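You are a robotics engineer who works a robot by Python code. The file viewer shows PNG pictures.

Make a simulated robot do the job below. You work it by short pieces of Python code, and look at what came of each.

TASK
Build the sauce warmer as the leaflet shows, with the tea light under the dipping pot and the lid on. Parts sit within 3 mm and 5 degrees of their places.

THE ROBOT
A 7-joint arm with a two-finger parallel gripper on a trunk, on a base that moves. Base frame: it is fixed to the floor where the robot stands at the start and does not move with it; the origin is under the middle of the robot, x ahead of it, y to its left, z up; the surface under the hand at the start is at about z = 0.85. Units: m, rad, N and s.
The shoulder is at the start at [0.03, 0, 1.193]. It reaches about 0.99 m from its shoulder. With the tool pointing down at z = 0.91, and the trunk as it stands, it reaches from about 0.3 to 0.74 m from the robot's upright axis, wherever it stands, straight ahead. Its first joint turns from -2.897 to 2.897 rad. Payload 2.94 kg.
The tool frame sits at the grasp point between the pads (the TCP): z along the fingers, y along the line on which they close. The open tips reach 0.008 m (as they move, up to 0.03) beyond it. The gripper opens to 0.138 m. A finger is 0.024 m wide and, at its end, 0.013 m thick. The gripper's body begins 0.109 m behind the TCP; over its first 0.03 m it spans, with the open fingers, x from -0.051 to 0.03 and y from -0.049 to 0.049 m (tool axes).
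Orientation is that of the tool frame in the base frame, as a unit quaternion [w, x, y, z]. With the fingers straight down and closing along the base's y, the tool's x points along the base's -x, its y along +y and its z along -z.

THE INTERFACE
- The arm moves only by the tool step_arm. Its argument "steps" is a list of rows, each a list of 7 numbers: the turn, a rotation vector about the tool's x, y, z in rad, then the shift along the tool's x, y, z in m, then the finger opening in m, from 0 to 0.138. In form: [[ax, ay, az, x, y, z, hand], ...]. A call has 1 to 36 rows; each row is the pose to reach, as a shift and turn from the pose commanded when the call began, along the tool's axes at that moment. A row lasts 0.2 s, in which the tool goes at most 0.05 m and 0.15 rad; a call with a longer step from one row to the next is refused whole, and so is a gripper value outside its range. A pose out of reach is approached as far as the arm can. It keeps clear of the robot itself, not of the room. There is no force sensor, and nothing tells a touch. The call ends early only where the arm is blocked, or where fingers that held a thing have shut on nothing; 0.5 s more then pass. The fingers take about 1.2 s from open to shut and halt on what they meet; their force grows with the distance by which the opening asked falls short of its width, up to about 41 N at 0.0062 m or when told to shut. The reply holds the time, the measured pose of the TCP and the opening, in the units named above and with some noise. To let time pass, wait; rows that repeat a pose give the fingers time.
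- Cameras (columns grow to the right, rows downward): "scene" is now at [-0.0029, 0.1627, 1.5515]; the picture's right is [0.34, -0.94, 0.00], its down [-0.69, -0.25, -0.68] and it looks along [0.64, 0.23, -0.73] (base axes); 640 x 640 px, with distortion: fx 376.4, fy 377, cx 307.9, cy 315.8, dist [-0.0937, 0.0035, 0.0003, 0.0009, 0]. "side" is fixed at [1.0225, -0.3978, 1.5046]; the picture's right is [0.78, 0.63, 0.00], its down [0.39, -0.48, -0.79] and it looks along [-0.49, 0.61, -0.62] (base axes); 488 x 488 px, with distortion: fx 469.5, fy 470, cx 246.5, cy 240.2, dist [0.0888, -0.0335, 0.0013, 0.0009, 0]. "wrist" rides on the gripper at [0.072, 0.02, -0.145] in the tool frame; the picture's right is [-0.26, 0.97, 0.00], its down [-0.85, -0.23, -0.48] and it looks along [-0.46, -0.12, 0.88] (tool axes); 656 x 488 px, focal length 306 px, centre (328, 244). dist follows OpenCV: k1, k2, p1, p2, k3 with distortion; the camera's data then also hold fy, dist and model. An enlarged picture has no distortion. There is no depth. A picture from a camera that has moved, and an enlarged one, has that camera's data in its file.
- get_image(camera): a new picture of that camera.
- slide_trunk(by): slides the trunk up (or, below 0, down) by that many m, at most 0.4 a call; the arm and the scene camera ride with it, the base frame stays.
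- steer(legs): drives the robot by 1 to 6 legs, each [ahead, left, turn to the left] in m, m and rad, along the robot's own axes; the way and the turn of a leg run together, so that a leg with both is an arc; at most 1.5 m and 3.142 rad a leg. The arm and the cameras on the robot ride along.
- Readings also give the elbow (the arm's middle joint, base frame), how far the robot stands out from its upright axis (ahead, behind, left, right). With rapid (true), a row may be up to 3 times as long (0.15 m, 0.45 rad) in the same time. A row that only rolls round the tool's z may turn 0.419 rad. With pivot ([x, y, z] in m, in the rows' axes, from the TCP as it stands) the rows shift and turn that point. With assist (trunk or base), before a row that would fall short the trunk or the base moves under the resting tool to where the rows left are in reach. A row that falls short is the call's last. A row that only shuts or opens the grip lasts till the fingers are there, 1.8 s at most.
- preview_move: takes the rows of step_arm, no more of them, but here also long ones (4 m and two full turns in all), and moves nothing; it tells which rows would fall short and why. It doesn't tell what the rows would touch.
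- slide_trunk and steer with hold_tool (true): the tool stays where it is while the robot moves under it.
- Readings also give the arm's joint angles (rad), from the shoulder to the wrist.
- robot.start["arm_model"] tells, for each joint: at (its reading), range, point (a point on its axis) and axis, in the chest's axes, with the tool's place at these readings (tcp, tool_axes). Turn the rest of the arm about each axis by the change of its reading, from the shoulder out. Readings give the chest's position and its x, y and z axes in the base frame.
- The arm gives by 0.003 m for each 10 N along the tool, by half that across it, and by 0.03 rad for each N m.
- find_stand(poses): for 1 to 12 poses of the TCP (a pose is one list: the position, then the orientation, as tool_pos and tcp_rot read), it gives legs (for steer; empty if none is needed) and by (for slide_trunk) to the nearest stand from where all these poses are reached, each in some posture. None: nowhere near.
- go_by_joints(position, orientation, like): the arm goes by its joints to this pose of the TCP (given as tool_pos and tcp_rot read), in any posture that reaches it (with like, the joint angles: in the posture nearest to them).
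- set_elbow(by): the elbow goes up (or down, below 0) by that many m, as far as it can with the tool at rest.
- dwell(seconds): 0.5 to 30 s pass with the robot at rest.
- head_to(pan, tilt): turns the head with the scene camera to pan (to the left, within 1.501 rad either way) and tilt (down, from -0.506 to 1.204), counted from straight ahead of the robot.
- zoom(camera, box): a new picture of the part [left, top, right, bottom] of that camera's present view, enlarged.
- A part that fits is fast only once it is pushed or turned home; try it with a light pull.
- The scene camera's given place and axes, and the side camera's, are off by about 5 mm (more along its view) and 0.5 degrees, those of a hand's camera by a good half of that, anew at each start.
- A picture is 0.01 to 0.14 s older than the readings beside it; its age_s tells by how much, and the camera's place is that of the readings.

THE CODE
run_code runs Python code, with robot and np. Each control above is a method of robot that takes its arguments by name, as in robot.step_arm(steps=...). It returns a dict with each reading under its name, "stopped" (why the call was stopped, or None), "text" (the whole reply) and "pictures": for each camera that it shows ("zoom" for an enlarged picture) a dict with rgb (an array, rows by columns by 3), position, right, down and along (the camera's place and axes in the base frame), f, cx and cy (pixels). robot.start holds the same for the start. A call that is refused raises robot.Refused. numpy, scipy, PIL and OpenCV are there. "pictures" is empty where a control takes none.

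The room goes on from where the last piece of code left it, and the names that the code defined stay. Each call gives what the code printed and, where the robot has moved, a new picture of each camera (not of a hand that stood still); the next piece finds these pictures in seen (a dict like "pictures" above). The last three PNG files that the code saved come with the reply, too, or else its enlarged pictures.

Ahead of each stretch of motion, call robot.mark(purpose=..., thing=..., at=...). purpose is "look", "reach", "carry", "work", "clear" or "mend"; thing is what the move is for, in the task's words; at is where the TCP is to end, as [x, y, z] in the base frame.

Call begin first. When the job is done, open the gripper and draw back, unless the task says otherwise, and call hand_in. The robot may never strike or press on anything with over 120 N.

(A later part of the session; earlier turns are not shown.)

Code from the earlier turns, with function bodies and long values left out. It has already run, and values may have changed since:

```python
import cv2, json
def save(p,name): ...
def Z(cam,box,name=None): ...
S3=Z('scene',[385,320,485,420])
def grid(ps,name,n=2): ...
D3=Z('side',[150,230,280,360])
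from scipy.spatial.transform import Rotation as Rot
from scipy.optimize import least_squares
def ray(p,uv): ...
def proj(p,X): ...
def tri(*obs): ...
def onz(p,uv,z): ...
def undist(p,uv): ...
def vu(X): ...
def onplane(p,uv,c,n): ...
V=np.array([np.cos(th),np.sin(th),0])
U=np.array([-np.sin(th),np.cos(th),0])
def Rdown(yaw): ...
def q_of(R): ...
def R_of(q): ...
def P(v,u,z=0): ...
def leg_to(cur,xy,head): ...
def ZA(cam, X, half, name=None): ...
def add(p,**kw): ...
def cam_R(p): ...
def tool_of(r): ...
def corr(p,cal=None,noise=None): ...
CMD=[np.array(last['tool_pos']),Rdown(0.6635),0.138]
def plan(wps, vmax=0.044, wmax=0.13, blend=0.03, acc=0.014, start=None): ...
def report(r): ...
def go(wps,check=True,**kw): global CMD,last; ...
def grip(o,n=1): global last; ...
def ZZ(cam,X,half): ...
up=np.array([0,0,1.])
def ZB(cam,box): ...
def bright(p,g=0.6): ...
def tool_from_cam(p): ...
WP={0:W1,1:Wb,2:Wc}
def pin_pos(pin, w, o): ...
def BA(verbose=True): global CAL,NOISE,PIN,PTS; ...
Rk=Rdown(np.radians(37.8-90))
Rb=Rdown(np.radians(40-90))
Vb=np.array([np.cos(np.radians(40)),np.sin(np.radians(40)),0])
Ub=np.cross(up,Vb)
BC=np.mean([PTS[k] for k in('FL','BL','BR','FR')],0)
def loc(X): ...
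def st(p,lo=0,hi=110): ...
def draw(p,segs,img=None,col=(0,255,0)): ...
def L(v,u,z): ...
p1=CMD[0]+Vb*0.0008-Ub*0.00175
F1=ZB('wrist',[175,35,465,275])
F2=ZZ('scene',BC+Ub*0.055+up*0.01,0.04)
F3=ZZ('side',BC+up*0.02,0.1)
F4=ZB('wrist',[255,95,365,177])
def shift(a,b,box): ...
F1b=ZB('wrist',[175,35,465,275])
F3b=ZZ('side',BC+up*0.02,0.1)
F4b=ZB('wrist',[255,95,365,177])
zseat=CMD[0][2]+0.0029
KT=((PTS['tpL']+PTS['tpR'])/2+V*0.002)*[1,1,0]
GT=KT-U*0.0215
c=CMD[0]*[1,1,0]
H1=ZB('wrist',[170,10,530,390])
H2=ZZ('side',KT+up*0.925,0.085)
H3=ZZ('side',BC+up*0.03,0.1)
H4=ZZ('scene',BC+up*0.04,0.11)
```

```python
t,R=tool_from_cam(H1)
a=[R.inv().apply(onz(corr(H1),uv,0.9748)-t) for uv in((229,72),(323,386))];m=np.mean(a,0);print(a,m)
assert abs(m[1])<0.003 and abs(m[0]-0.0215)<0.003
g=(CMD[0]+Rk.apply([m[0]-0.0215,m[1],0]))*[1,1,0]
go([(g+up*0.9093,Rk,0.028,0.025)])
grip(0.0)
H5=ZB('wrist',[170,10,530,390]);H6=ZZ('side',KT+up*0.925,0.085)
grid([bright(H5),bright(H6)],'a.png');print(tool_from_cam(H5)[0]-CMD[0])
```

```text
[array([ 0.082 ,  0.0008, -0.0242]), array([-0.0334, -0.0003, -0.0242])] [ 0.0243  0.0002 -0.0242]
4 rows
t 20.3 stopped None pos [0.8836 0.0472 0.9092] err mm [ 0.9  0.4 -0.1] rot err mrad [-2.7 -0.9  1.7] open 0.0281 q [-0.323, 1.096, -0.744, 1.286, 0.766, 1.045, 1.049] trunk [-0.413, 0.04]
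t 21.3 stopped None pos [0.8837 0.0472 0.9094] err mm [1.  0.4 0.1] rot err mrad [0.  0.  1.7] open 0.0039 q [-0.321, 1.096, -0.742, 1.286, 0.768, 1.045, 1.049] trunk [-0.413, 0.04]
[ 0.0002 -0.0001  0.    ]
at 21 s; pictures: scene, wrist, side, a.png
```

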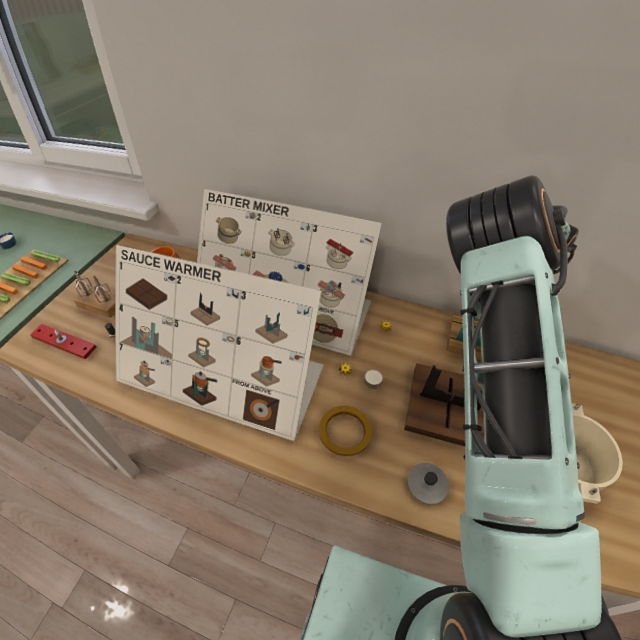

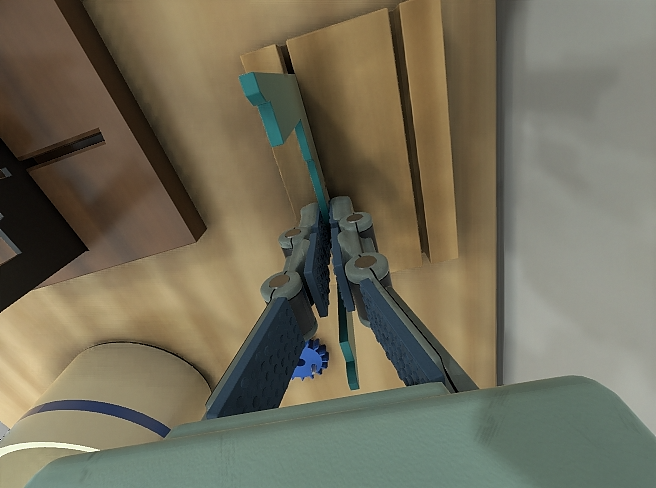

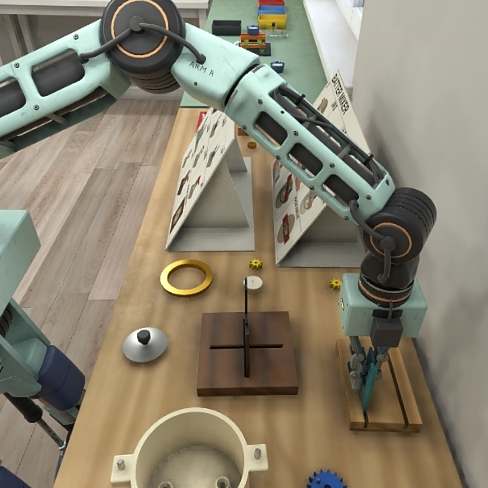

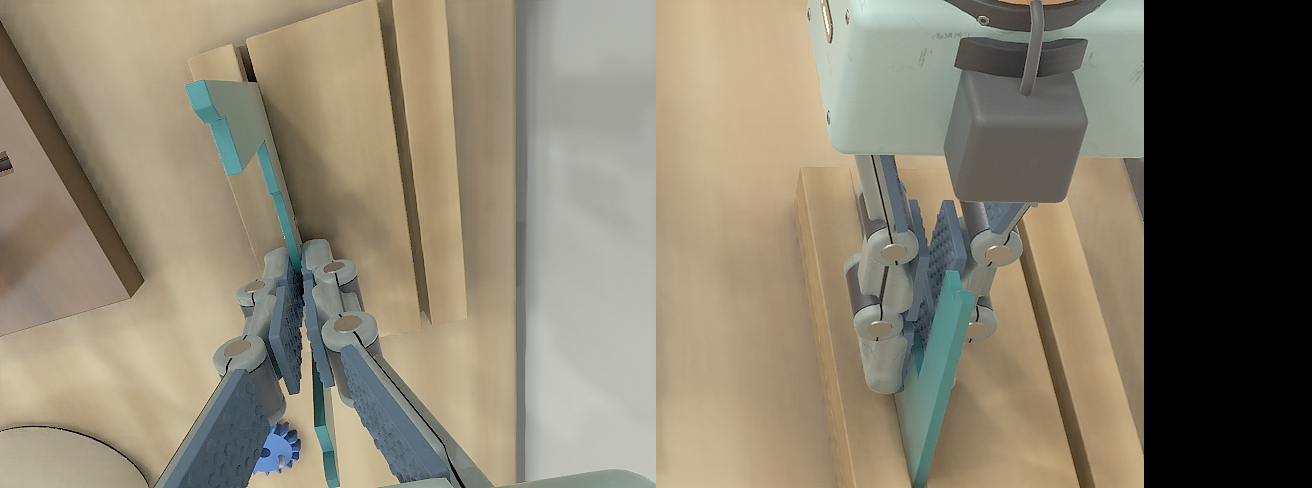

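```python
t,R=tool_from_cam(H5);print([R.inv().apply(onz(corr(H5),uv,z)-t) for uv,z in(((194,83),0.9748),((235,173),0.966),((320,427),0.966))])
B0=BC*[1,1,0];Rt=Rdown(np.radians(40));pt=B0+Vb*0.0215
robot.mark(purpose='carry',thing='teal plate',at=(pt+up*0.9112).tolist())
go([(g+up*0.935,Rk,0,0.02),(g+up*1.0,Rk,0),((g+pt)/2+up*1.045,Rdown(np.radians(5)),0),(pt+up*1.03,Rt,0),(pt+up*0.958,Rt,0,0.025)],blend=0.025)
I1=ZB('wrist',[165,15,485,290]);I2=ZZ('side',BC+up*0.04,0.095);I3=ZZ('scene',BC+up*0.04,0.11);I4=ZZ('side',BC+up*0.035,0.03)
grid([bright(I1),bright(I2),bright(I3),bright(I4)],'a.png');print(tool_from_cam(I1)[0]-CMD[0])
```

```text
[array([ 0.0793, -0.0002, -0.0655]), array([ 0.0607, -0.    , -0.0567]), array([-0.0222, -0.0003, -0.0566])]
20 rows
t 25.8 stopped None pos [0.7177 0.0114 0.958 ] err mm [ 2.6 -2.5  0. ] rot err mrad [-2.1  5.6 -2.1] open 0.0039 q [-0.433, 0.59, -0.482, 1.941, 0.408, 0.712, -0.328] trunk [-0.413, 0.04]
[ 0.0025 -0.0012  0.    ]
at 26 s; pictures: scene, wrist, side, a.png
```

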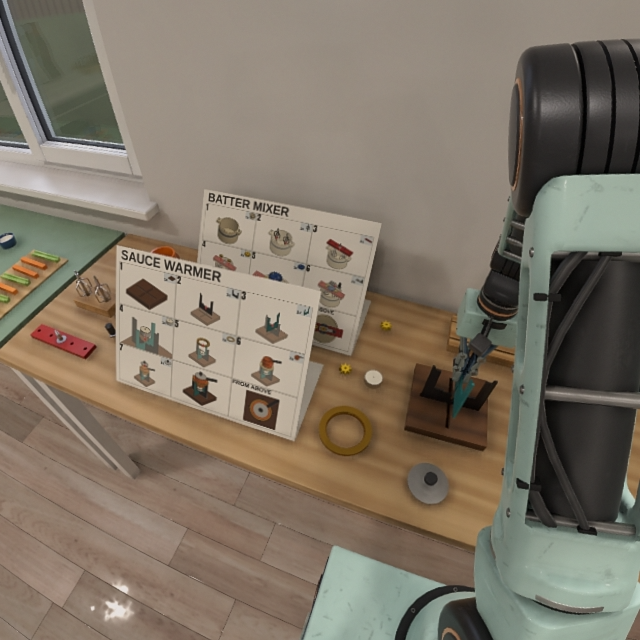

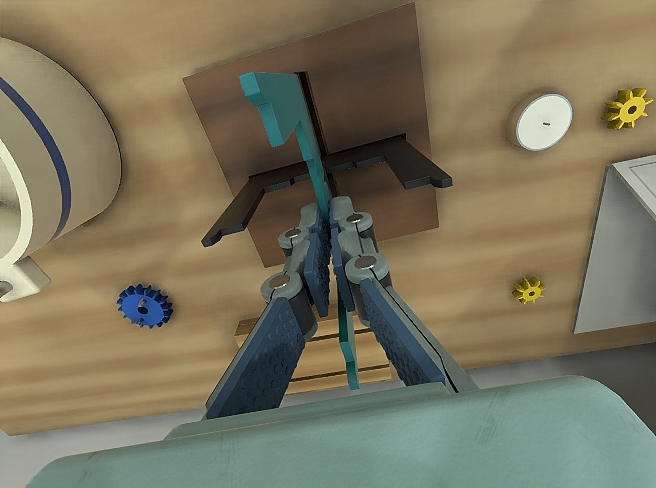

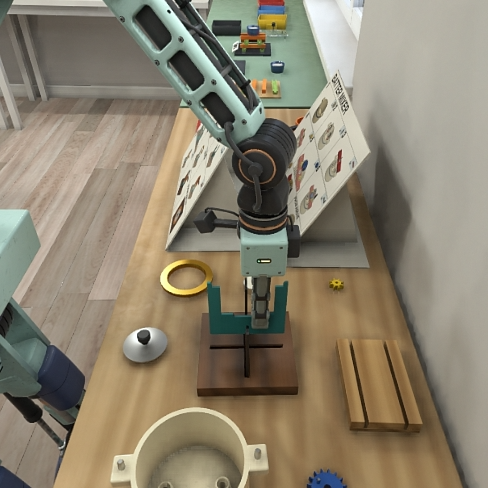

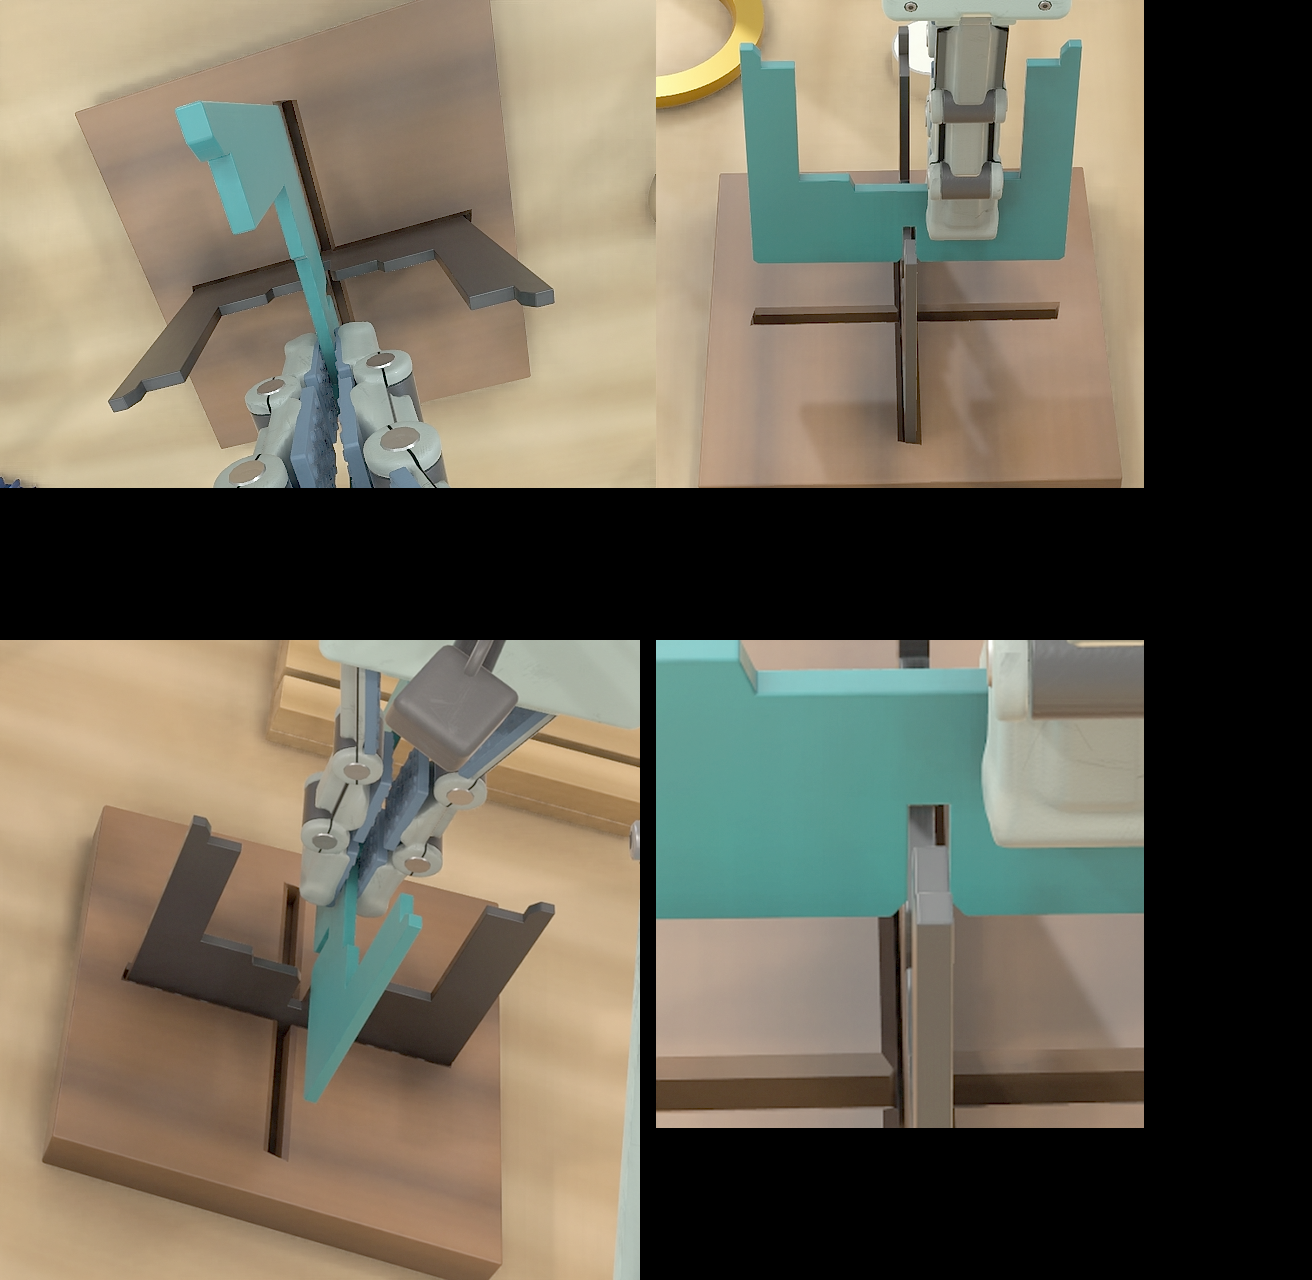

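```python
add(I1,FR=(75,113),BL=(531,376),BR=(220,448));add(I3,BL=(104,165),FL=(54,495),FR=(503,623))
WP[I1['stop']]=I1
BA(False)
BC=np.mean([PTS[k] for k in('FL','BL','BR','FR')],0);print(BC)
ob=[(I2,(139,68),(-40.8,-2,103)),(I2,(371,66),(40.8,-2,103)),(I2,(143,181),(-40.8,-2,45)),(I2,(365,178),(40.8,-2,45)),(I2,(84,50),(-59.7,-2,112)),(I2,(426,47),(59.7,-2,112)),
(I4,(252,165),(-2.5,-2,20)),(I4,(294,164),(2.5,-2,20)),(I4,(235,276),(-4.8,-2,0)),(I4,(315,275),(4.8,-2,0)),
(I1,(176,108),(-59.7,-2,112)),(I1,(201,102),(-59.7,2,112)),(I1,(234,234),(-40.8,-2,103)),(I1,(254,229),(-40.8,2,103)),(I1,(286,187),(-40.8,2,45)),(I1,(280,105),(-59.7,2,2)),
(I3,(305,459),(-59.7,2,2)),(I3,(318,462),(-59.7,-2,2)),(I3,(410,285),(-59.7,2,112)),(I3,(423,288),(-59.7,-2,112))]
def fitpose(ob):
    def res(x): return np.concatenate([proj(corr(p),L(*(Rot.from_rotvec(x[3:]/1000).apply(m)+x[:3])))[0]-uv for p,uv,m in ob])
    s=least_squares(res,np.zeros(6),loss='soft_l1');print('pose v,u,z, mrad',np.round(s.x,2));print(np.round(res(s.x).reshape(-1,2).T,1));return s.x
xt=fitpose(ob)
ob=[(I1,(553,289),(-2,59.7,112)),(I1,(555,303),(2,59.7,112)),(I1,(108,402),(-2,-59.7,112)),(I1,(470,296),(-2,40.8,103)),(I1,(183,372),(-2,-40.8,103)),(I1,(434,252),(-2,40.8,45)),(I1,(218,307),(-2,-40.8,45)),
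(I3,(239,211),(-2,40.8,103)),(I3,(201,300),(-2,40.8,45)),(I3,(431,360),(-2,-40.8,45)),(I3,(485,270),(-2,-40.8,103)),(I3,(555,272),(-2,-59.7,112)),(I4,(261,283),(-2,-59.7,112)),(I4,(297,283),(2,-59.7,112))]
xb=fitpose(ob)
print('tool',loc(tool_from_cam(I1)[0]),(tool_from_cam(I1)[1]*Rt.inv()).as_rotvec()*1000)
```

```text
scene [ 2.8683  3.0967  3.8457  5.052  -3.6715 -2.7102] +- [1.  1.7 2.  1.1 1.3 1.5]
side [-0.7289  0.3982  4.7531  0.2865 -0.7524  2.6115] +- [1.7 2.  1.7 1.9 2.2 1.1]
wrist [-1.5057  0.655  -4.0175 -3.4165 -0.9802 -2.851 ] +- [0.2 1.1 2.  1.2 1.1 1. ]
pin [ 0.0132  0.0838 -0.0739  0.0829 -0.0339  0.0308  0.0761]
big scene 0 tiL [-2.552   0.2245]
{('scene', 0): [0.3, -0.4, 0.1, -0.5, 0.1, 0.1], ('scene', 1): [-0.3, -0.1, -0.1, 0.4, -0.3, 0.1], ('scene', 5): [-0.0, -0.0, -0.0, -0.0, 0.0, 0.0], ('scene', 12): [-0.1, 0.1, -0.1, 0.3, 0.4, 0.0], ('wrist', 0): [-0.0, 0.5, -0.3, 0.1, -0.2, -0.5], ('wrist', 1): [0.1, 0.0, 0.6, 0.1, 0.4, -0.2], ('wrist', 2): [0.7, 0.4, 0.2, -0.2, -0.2, 0.6], ('wrist', 5): [-0.0, -0.5, -0.5, -0.3, 0.1, 0.2], ('wrist', 12): [-0.6, -0.1, 0.0, -0.2, 0.4, 0.0]}
[0.6989 0.0003 0.8762]
pose v,u,z, mrad [ 1.6  -1.85 35.6   2.98  7.29  0.58]
[[ 0.4 -0.2  1.1 -0.9  0.5 -0.3  2.   1.8 -0.5 -1.6 -2.   0.6 -0.5  2.3 -1.2 -2.4  1.  -0.2 -1.1 -0.6]
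 [ 1.5  0.8  1.5  1.7  1.5  0.7 -0.3  0.1 -0.5 -0.5  0.7 -2.3  0.1 -1.4 -2.2  0.3 -0.9 -0.6 -1.4 -1. ]]
pose v,u,z, mrad [  1.83  -1.52 -11.73  -5.14  -4.46  -4.77]
[[ 0.1 -0.7  1.1 -1.3 -1.2 -1.2  1.4  2.1  0.5 -0.4  0.6 -1.2 -0.1  0.9]
 [-0.7  0.6 -2.5  1.1 -2.3 -1.7 -0.  -0.3 -0.5 -0.6  1.9  0.1 -0.1 -0.8]]
tool [22.4 -2.5 81.9] [-2.5168  5.713  -1.562 ]
at 26 s; pictures: none, as the robot has not moved
```

```python
q=corr(I4)
print('teal slot',loc(onplane(q,(273,164.5),L(0,-3.8,0),Ub)),loc(onplane(q,(275,275.5),L(0,-3.8,0),Ub)))
print('black R top',loc(onplane(q,(279,283),L(0,-60,0),Ub)),'R lower',loc(onplane(q,(279,487),L(0,-60,0),Ub)),'L post',loc(onplane(q,(258.5,15),L(0,40.8,0),Ub)))
q=corr(I2)
print('groove side',[loc(onz(q,uv,BC[2])) for uv in((99,307),(95,324),(403,302),(402,318),(242,441),(265,444))])
print('black L top',loc(onplane(q,(247.5,27),L(0,59.7,0),Ub)))
print('groove scene',[loc(onz(corr(I3),uv,BC[2])) for uv in((284,242),(306,250),(264,510),(288,521),(122,339))])
J1=ZB('wrist',[245,125,415,252]);J2=ZZ('scene',BC+up*0.015,0.04);J3=ZB('wrist',[250,50,360,132])
segs=[[L(-60.6,4.2,0),L(60.6,4.2,0)],[L(-60.6,-4.2,0),L(60.6,-4.2,0)],[L(-4.2,-60.6,0),L(-4.2,60.6,0)],[L(-2,59.7,0),L(-2,59.7,100)],[L(-2,-59.7,0),L(-2,-59.7,100)],[L(-2,40.8,91),L(-2,40.8,33),L(-2,22,33)],[L(-2,-40.8,91),L(-2,-40.8,33),L(-2,-22,33)],[L(-2,2.5,24),L(-2,2.5,7),L(-2,-2.5,7)]]
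grid([draw(p,segs) for p in(J1,J2,J3,I2)],'a.png')
```

```text
teal slot [ 1.5 -3.8 55.5] [ 1.7 -3.8 35.5]
black R top [  1.  -60.   99.8] R lower [  1.  -60.   65.5] L post [ 0.6 40.8 33.6]
groove side [array([-59.9,   4.6,   0. ]), array([-61.2,  -3.8,   0. ]), array([61.5,  4.4,  0. ]), array([60.4, -3.6,  0. ]), array([ -4. , -59.9,   0. ]), array([  4.5, -61.4,   0. ])]
black L top [ 0.7 59.7 99.4]
groove scene [array([61.3,  4.4,  0. ]), array([60.1, -4.2,  0. ]), array([-59.8,   4.2,   0. ]), array([-61.5,  -4.3,   0. ]), array([-4. , 61.3,  0. ])]
at 26 s; pictures: a.png
```

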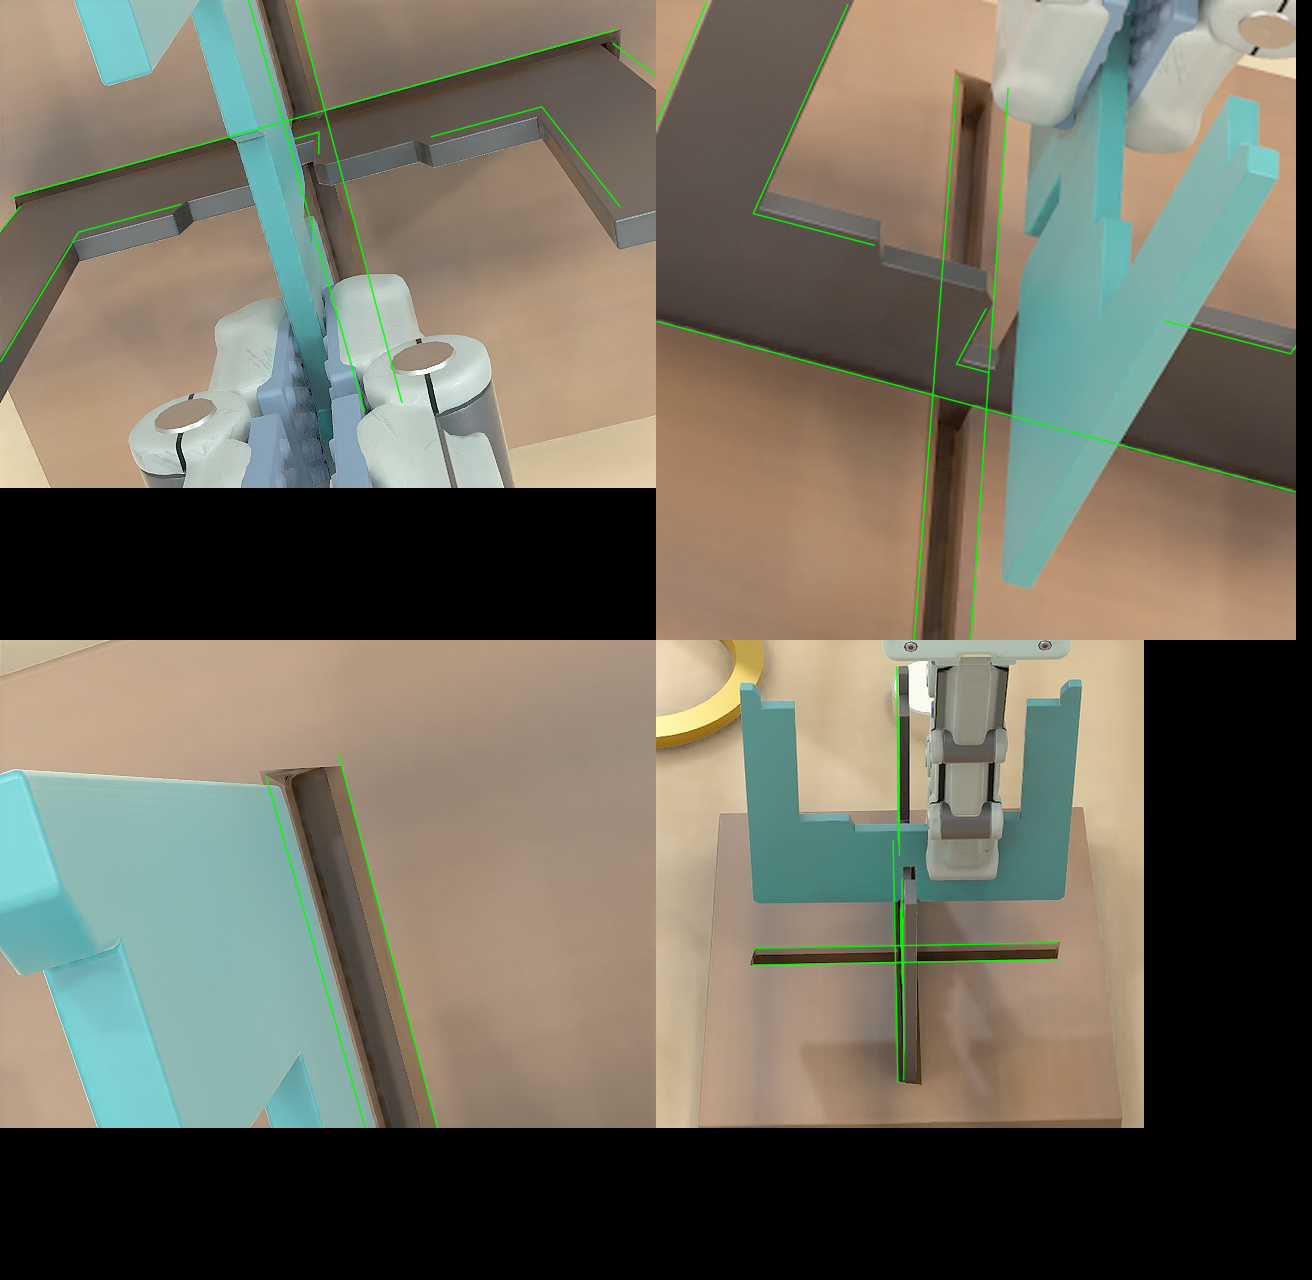

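```python
Rt2=Rot.from_rotvec(-0.006*Ub-0.002*Vb)*Rt
p1=CMD[0]-Vb*0.0013+Ub*0.00155
go([(p1-up*0.005,Rt2,0,0.008),(p1-up*0.031,Rt2,0,0.007)],blend=0.003)
K1=ZB('wrist',[165,15,485,290]);K2=ZZ('side',BC+up*0.04,0.095);K3=ZZ('scene',BC+up*0.02,0.075);K4=ZB('wrist',[250,50,360,132])
grid([bright(K1),bright(K2),bright(K3),bright(K4)],'a.png');print(loc(tool_from_cam(K1)[0]),shift(I1,K1,(170,95,260,240)))
```

```text
5 rows
t 27.0 stopped None pos [0.7156 0.0142 0.927 ] err mm [ 2.5 -0.1  0. ] rot err mrad [ 0.4 -1.6 -2.1] open 0.0039 q [-0.428, 0.648, -0.463, 1.962, 0.464, 0.632, -0.367] trunk [-0.413, 0.04]
[20.7 -1.  50.5] [-0.0254  0.1493  0.9168]
at 27 s; pictures: scene, wrist, side, a.png
```

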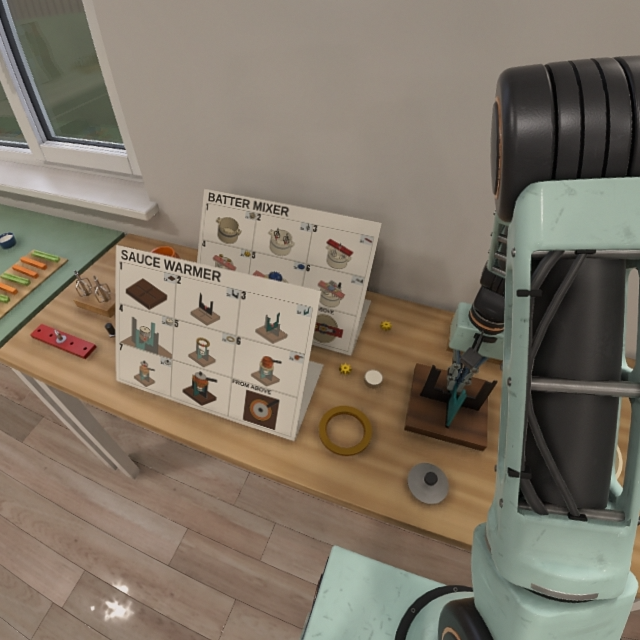

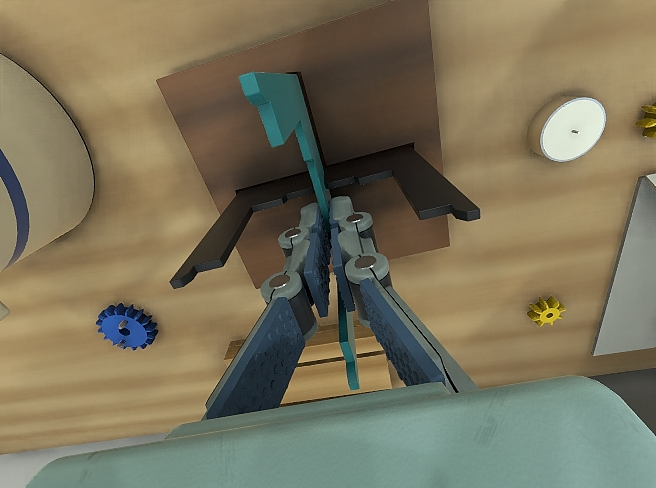

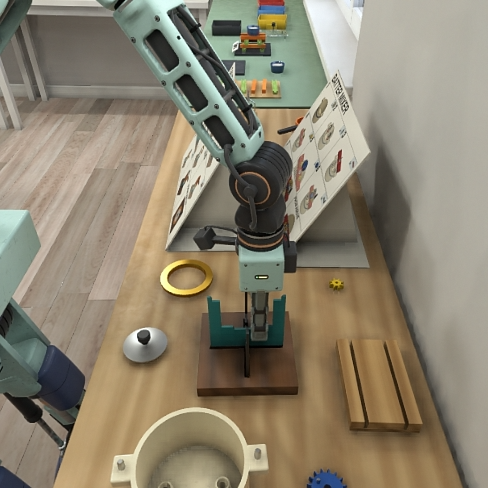

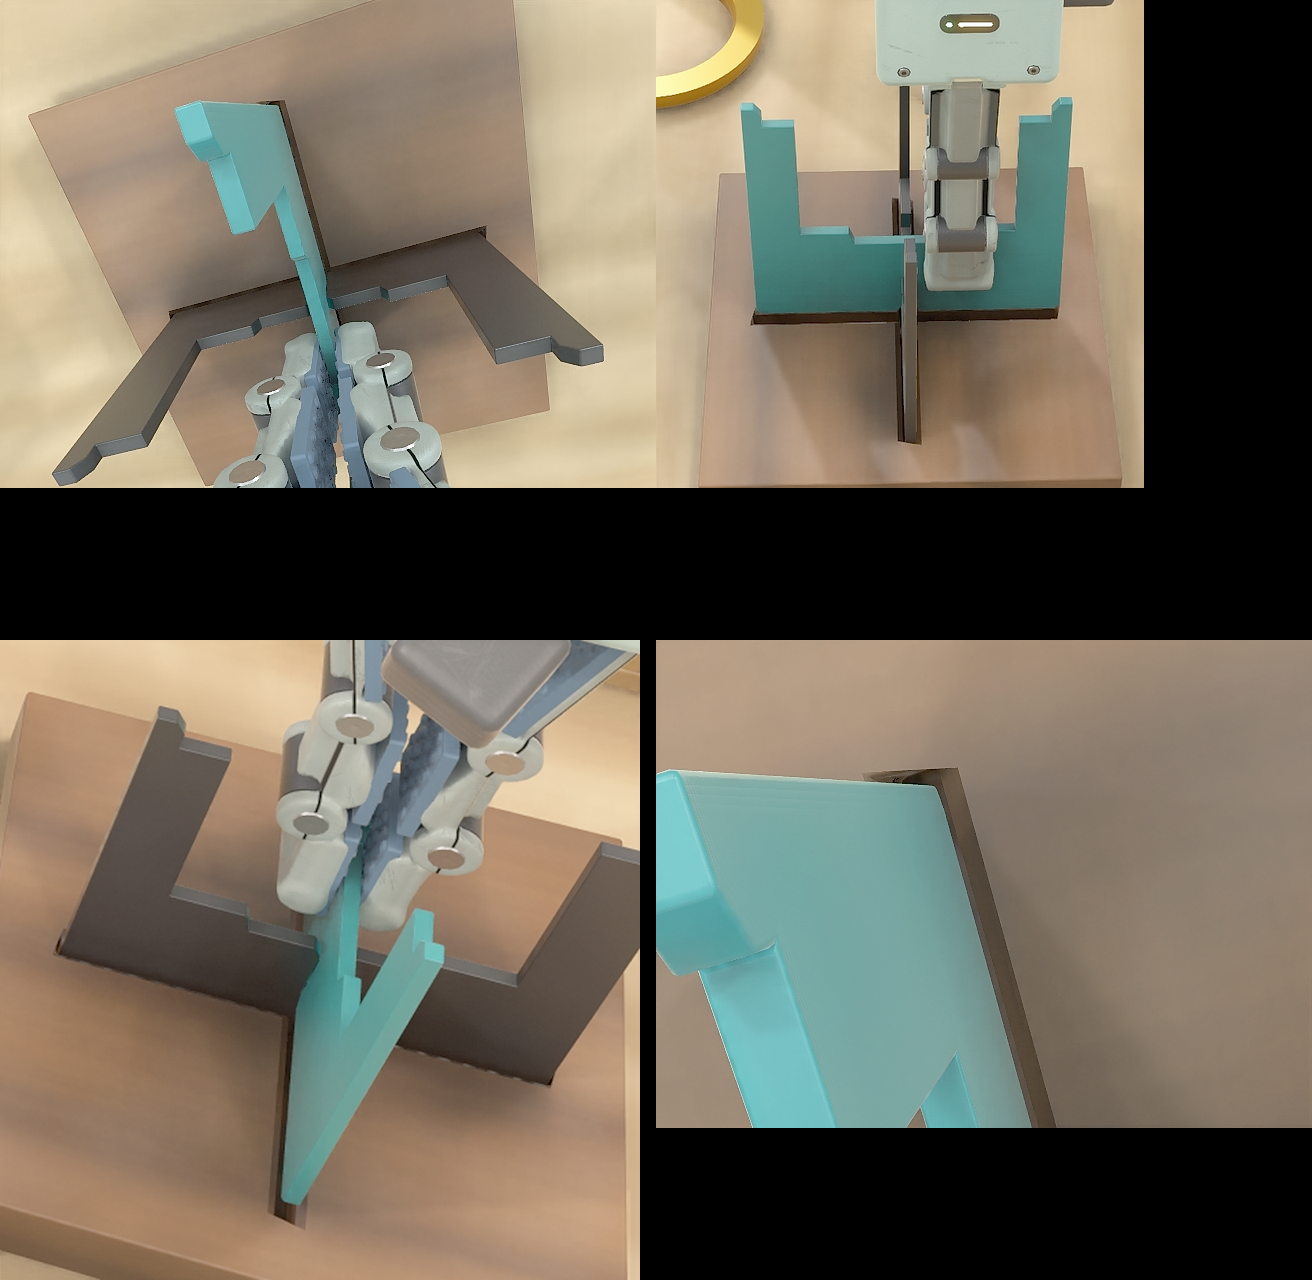

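```python
TL0=np.array([0.608,0.133,0.872])
T1=ZZ('wrist',TL0,0.03)
robot.mark(purpose='work',thing='teal plate',at=(CMD[0]-up*0.018).tolist())
go([(CMD[0]-up*0.018,Rt2,0,0.006)])
K1b=ZB('wrist',[165,15,485,290]);K2b=ZZ('side',BC+up*0.04,0.095);K3b=ZZ('scene',BC+up*0.02,0.075);K4b=ZB('wrist',[260,140,390,237])
grid([bright(K1b),bright(K2b),bright(K3b),bright(K4b)],'a.png');print(loc(tool_from_cam(K1b)[0]),shift(I1,K1b,(170,95,260,240)))
T2=ZZ('scene',TL0,0.045);T3=ZZ('side',TL0,0.04);T4=ZZ('wrist',TL0,0.03)
grid([T1,T2,T3,T4],'b.png')
```

```text
4 rows
t 28.0 stopped None pos [0.7163 0.0131 0.9104] err mm [ 3.2 -1.2  1.4] rot err mrad [-2.2 -0.4 -0.3] open 0.0039 q [-0.408, 0.682, -0.436, 1.958, 0.483, 0.6, -0.382] trunk [-0.413, 0.04]
[21.   1.  34.4] [1.629  3.2203 0.8286]
at 28 s; pictures: scene, wrist, side, a.png, b.png
```

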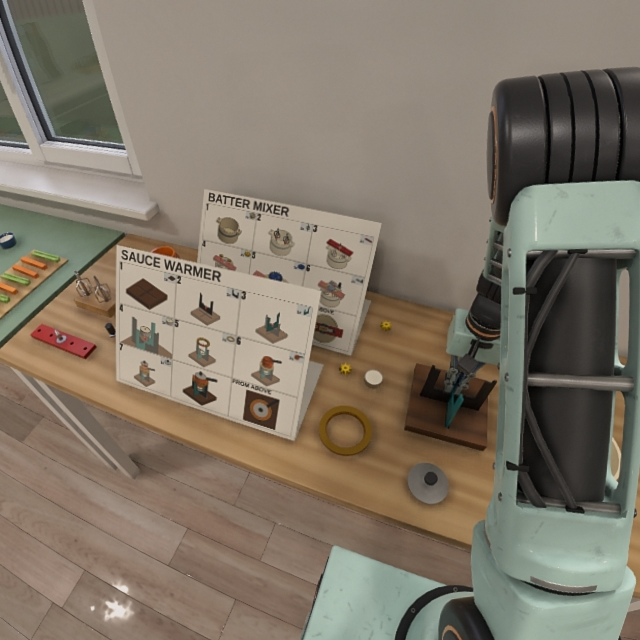

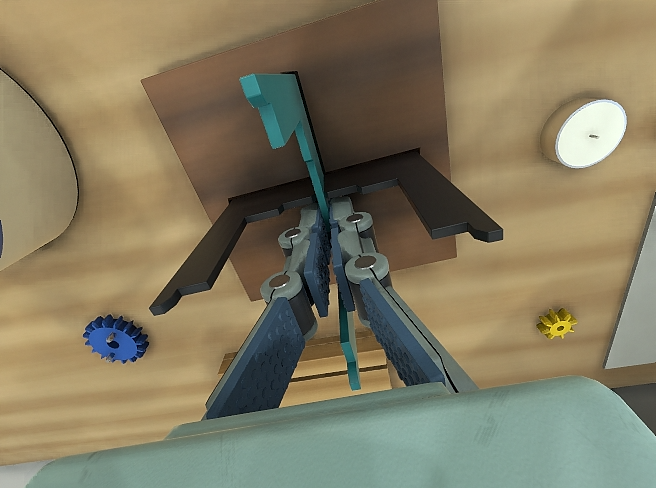

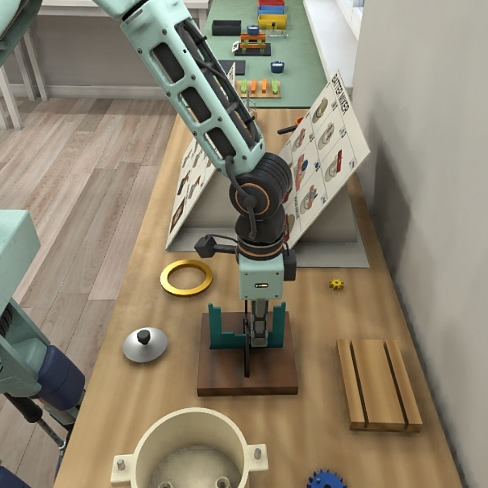

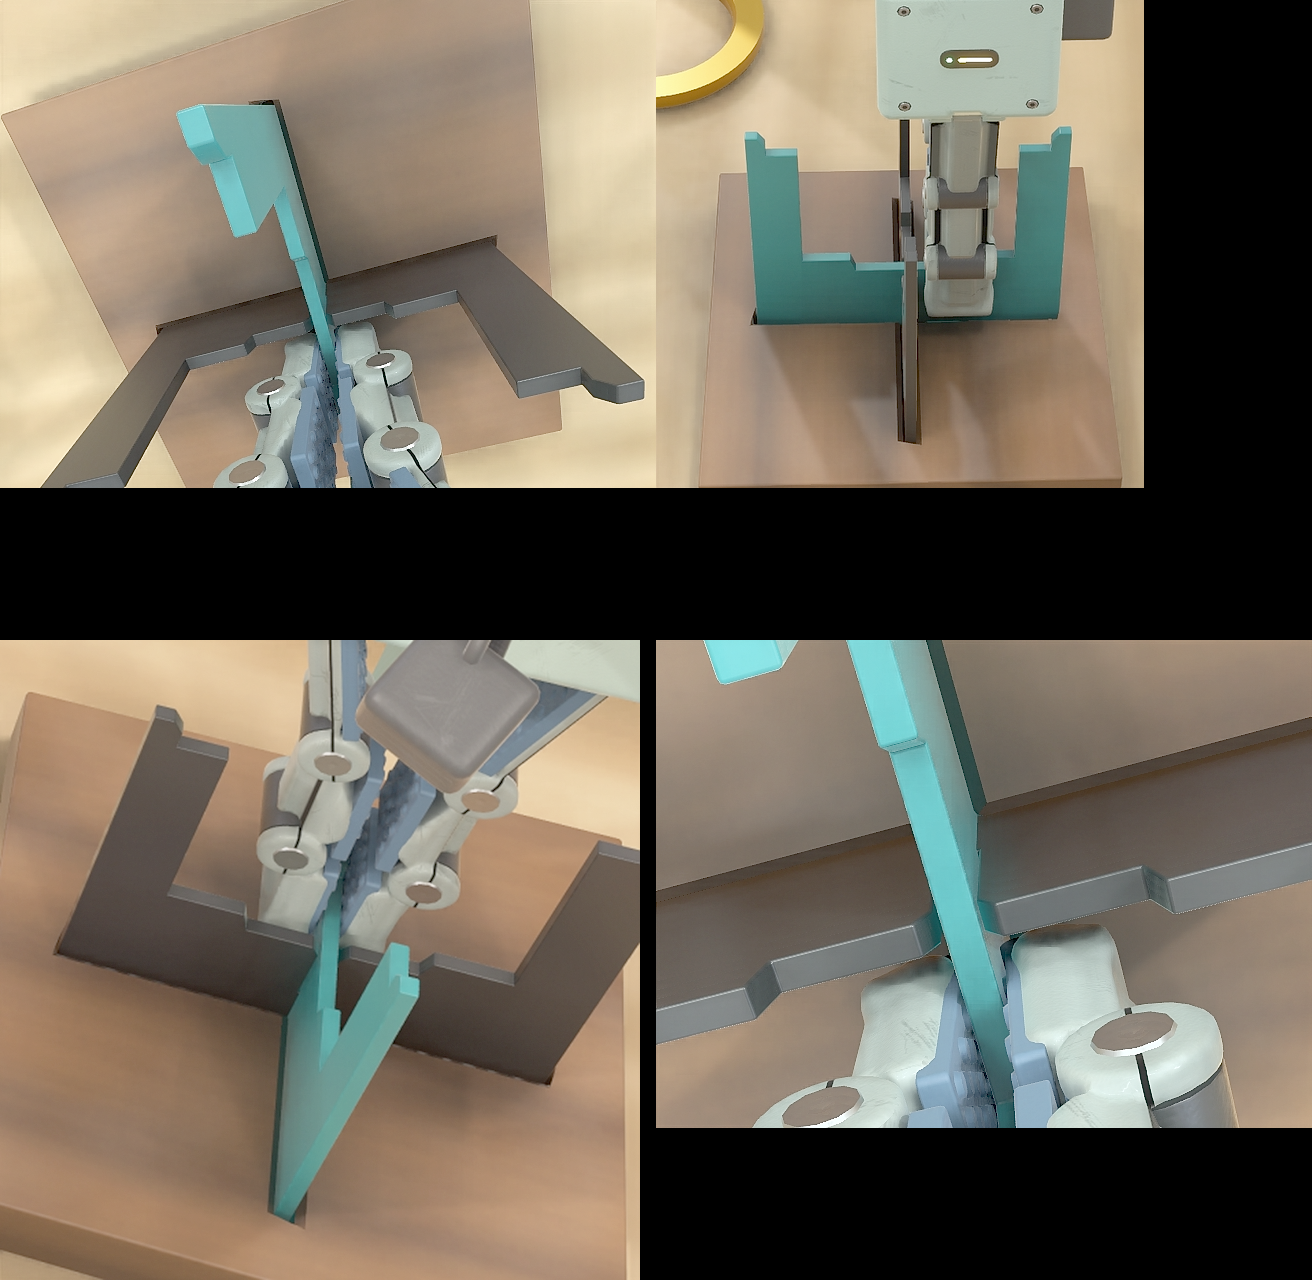

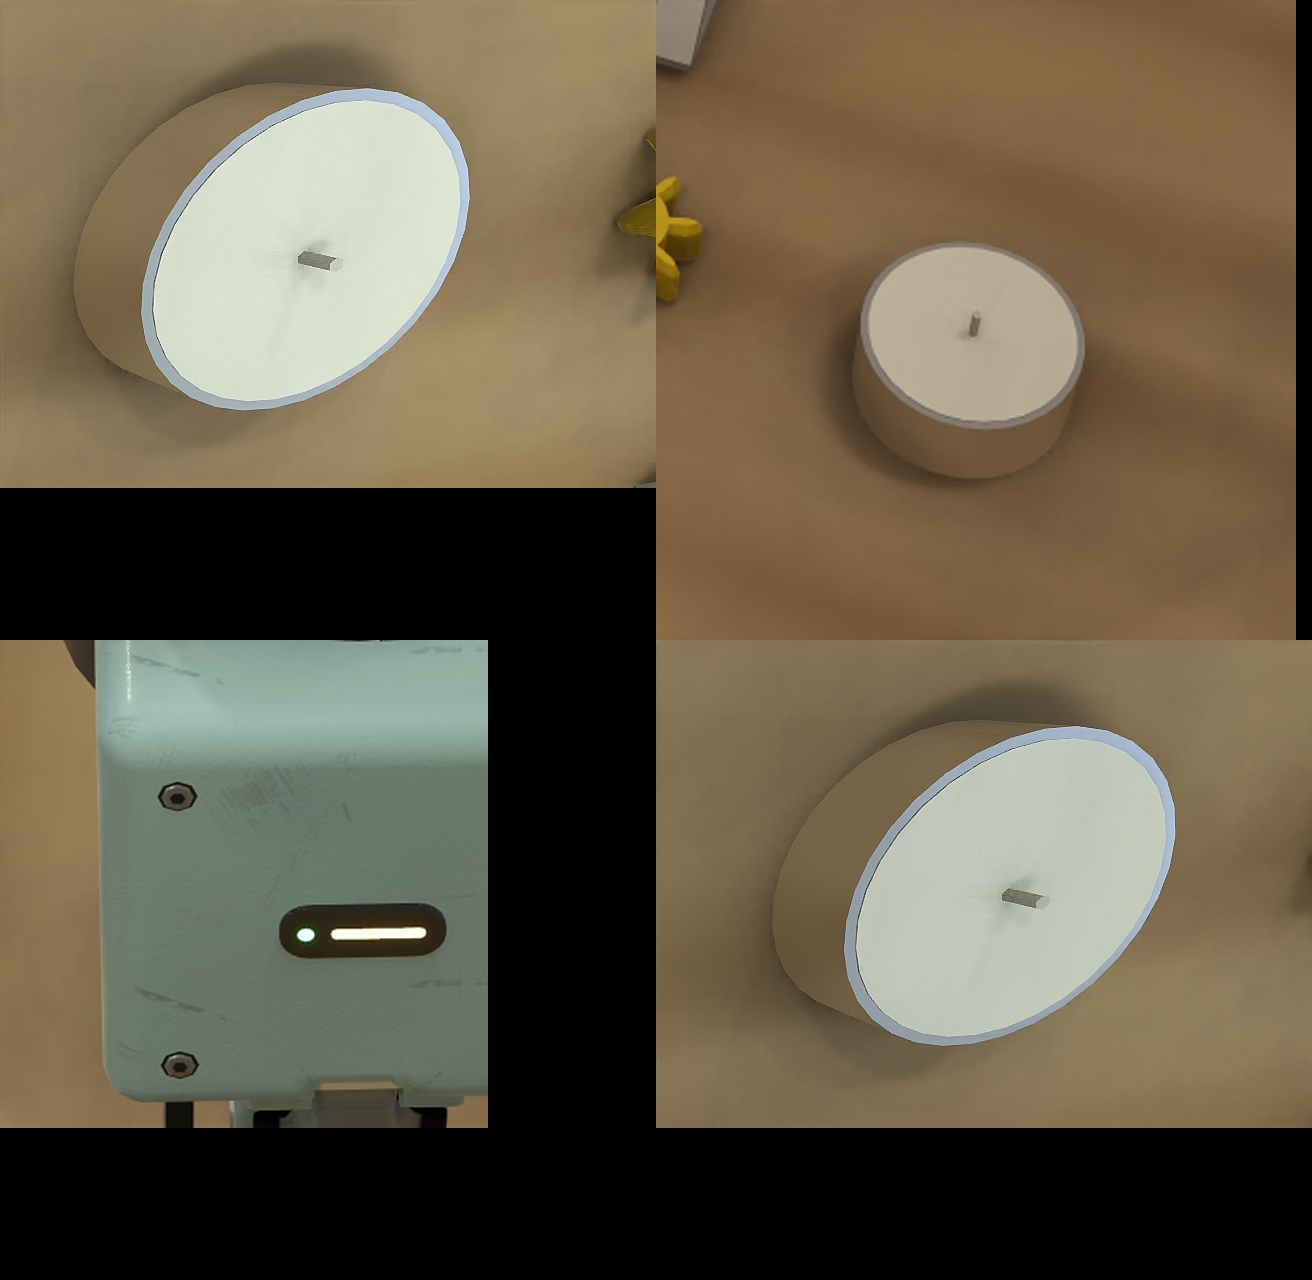

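```python
TL,e=tri((corr(T1),(302,258)),(corr(T2),(317,334)),(corr(T4),(350,255)),(corr(D3),(386,198)),(corr(S3),(139,115)));print(TL,e)
print('dia',np.linalg.norm(onz(corr(T2),(205,325),TL[2])-onz(corr(T2),(429,346),TL[2])))
print('teal z',[loc(onplane(corr(K2b),uv,L(0,-2,0),Ub)) for uv in((141,156),(363,152),(200,270))])
CMD[0]=CMD[0]+np.array([0.0017,-0.0004,0])
c=CMD[0]*[1,1,0];T0=TL*[1,1,0];Rl=Rot.from_rotvec(-0.005*Ub-0.002*Vb)*Rdown(np.radians(85))
robot.mark(purpose='clear',thing='teal plate',at=(c+up*1.02).tolist())
go([(CMD[0]+up*0.002,Rt2,0.026)])
robot.mark(purpose='reach',thing='tea light',at=(T0+up*0.887).tolist())
go([(c+up*0.95,Rt2,0.03,0.03),(c+up*1.03,Rt2,0.04),(T0*0.7+c*0.3+up*1.035,Rl,0.058),(T0+up*0.98,Rl,0.058),(T0+up*0.915,Rl,0.058,0.03)],blend=0.025)
M1=ZB('wrist',[215,110,455,290]);M2=ZZ('scene',TL+up*0.01,0.06);M3=ZZ('side',TL+up*0.01,0.06);M4=ZZ('scene',BC+up*0.05,0.1)
grid([M1,M2,M3,bright(M4)],'a.png');print(tool_from_cam(M1)[0]-CMD[0])
```

```text
[0.6088 0.1335 0.8705] [0.6867 0.0965 0.5409 0.4336 0.2079]
dia 0.03850995695476119
teal z [array([-39.6,  -2. ,  92.9]), array([42. , -2. , 93.1]), array([-19.1,  -2. ,  29. ])]
2 rows
t 28.8 stopped None pos [0.714  0.0149 0.9107] err mm [-0.8  1.  -0.3] rot err mrad [-2.1 -0.4 -4. ] open 0.0262 q [-0.408, 0.681, -0.435, 1.96, 0.485, 0.597, -0.38] trunk [-0.413, 0.04]
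15 rows
t 32.2 stopped None pos [0.6088 0.1344 0.9158] err mm [0.  0.9 0.8] rot err mrad [-0.3  3.6 -1.8] open 0.0568 q [-0.618, 0.688, -0.283, 1.861, 0.304, 0.632, -0.667] trunk [-0.413, 0.04]
[-0.0001  0.0024  0.0013]
at 32 s; pictures: scene, wrist, side, a.png
```

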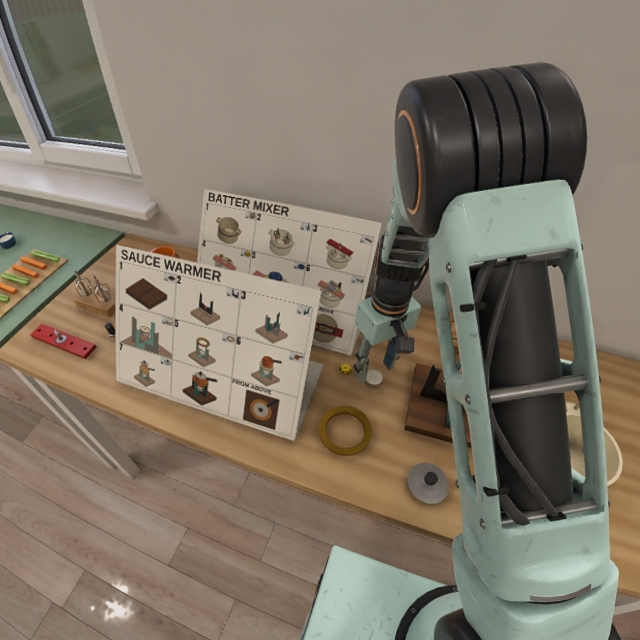

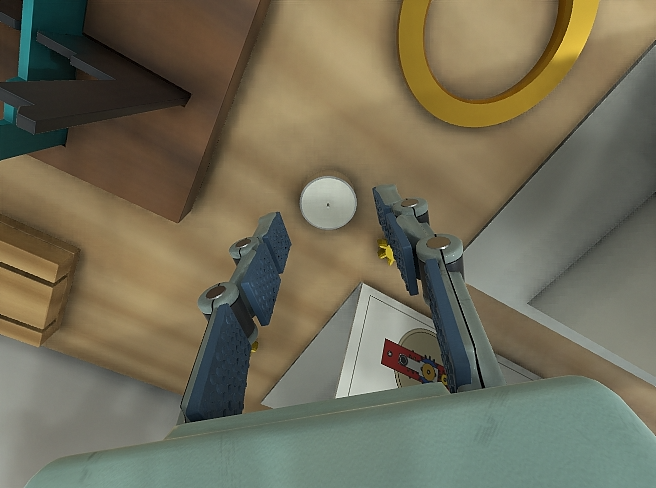

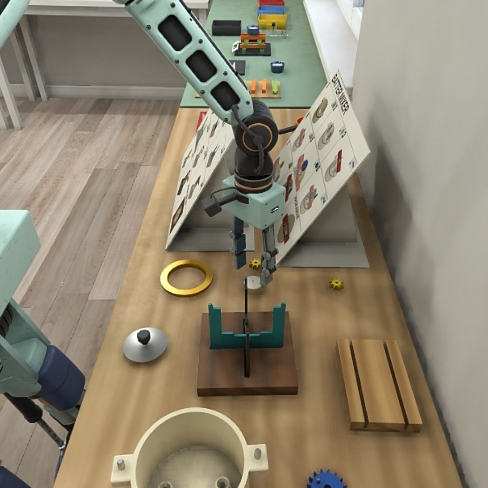

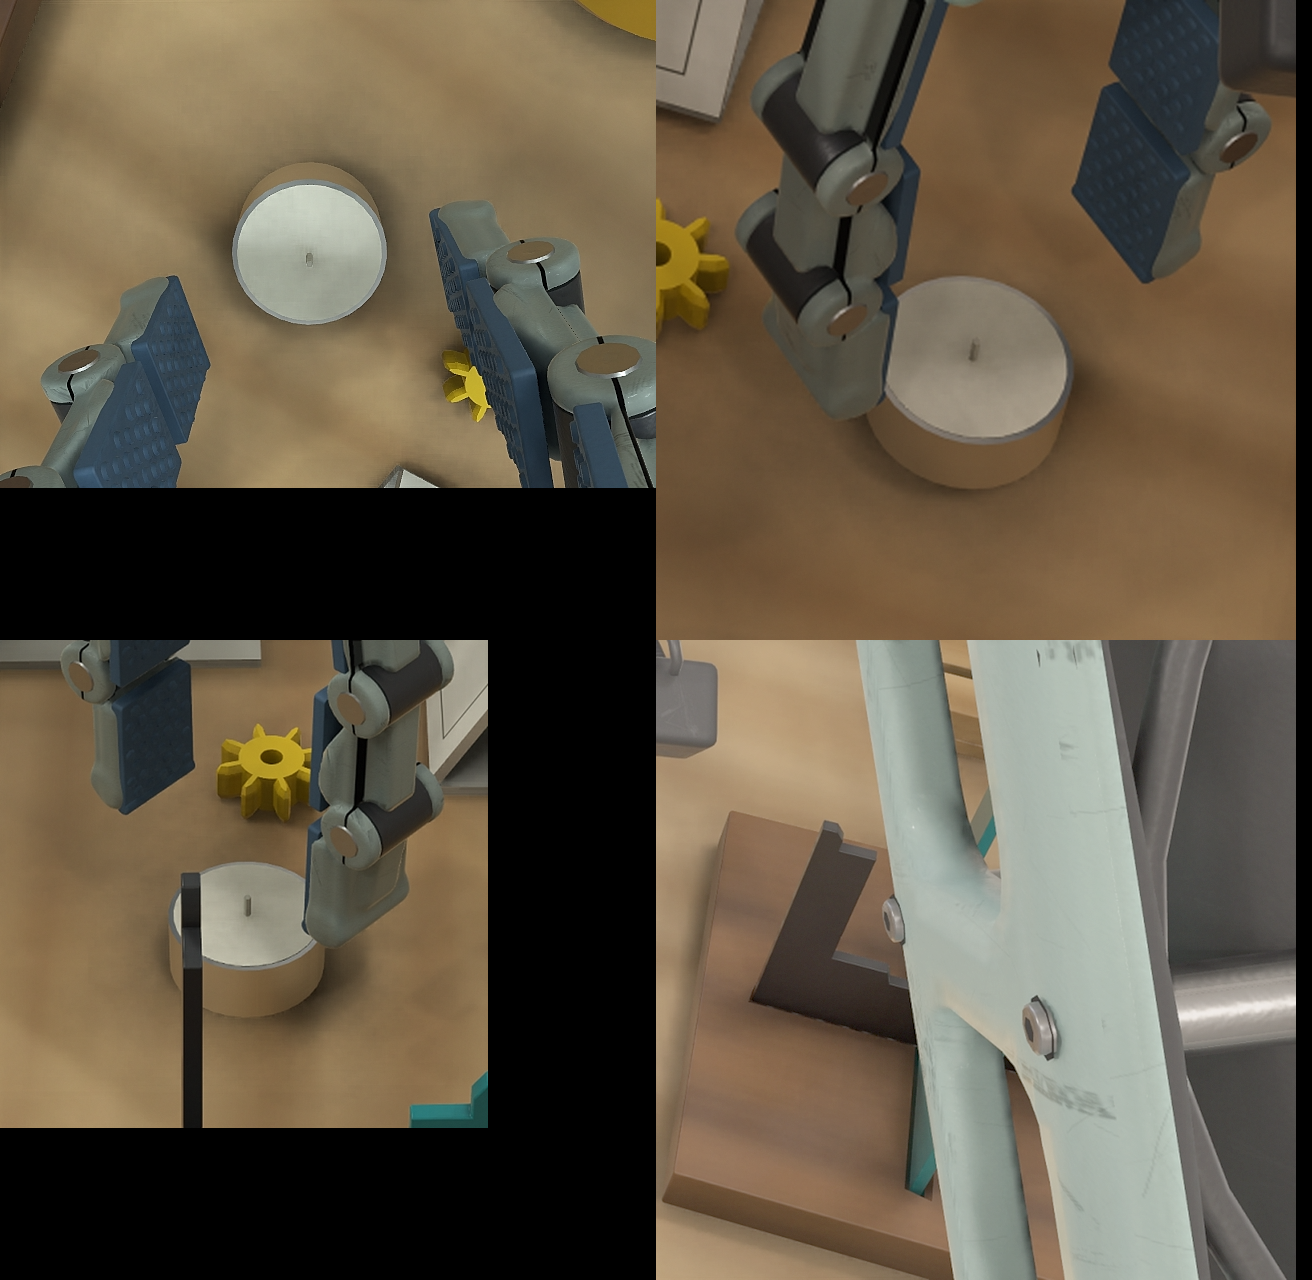

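```python
t,R=tool_from_cam(M1)
m=R.inv().apply(onz(corr(M1),(309.5,254),TL[2])-t);print('TL in tool',m)
for a,b in(((191,321),(81,38)),((583,147),(343,201))):
    X,e=tri((corr(M2),a),(corr(M3),b));print('pin',R.inv().apply(X-t),e)
X,e=tri((corr(M2),(491,283)),(corr(M3),(304,292)),(corr(M1),(175,277)));print('tip',X,R.inv().apply(X-t),e)
print(tri((corr(M2),(317.5,358)),(corr(M3),(247.5,274))))
N1=ZB('wrist',[385,0,615,171]);N2=ZZ('scene',np.array([0.4876,0.0713,0.86]),0.07);N3=ZZ('side',np.array([0.4876,0.0713,0.86]),0.065);N4=ZZ('side',BC+up*0.05,0.085)
grid([N1,N2,N3,bright(N4)],'a.png')
```

```text
TL in tool [ 0.001  -0.001   0.0459]
pin [ 0.015   0.0433 -0.0123] [0.1607 0.1607]
pin [ 0.0153 -0.0413 -0.0127] [0.0523 0.0523]
tip [0.6365 0.1202 0.892 ] [ 0.0131 -0.029   0.0244] [0.6088 1.0437 1.6028]
(array([0.6087, 0.133 , 0.8714]), array([0.1284, 0.1284]))
at 32 s; pictures: a.png
```

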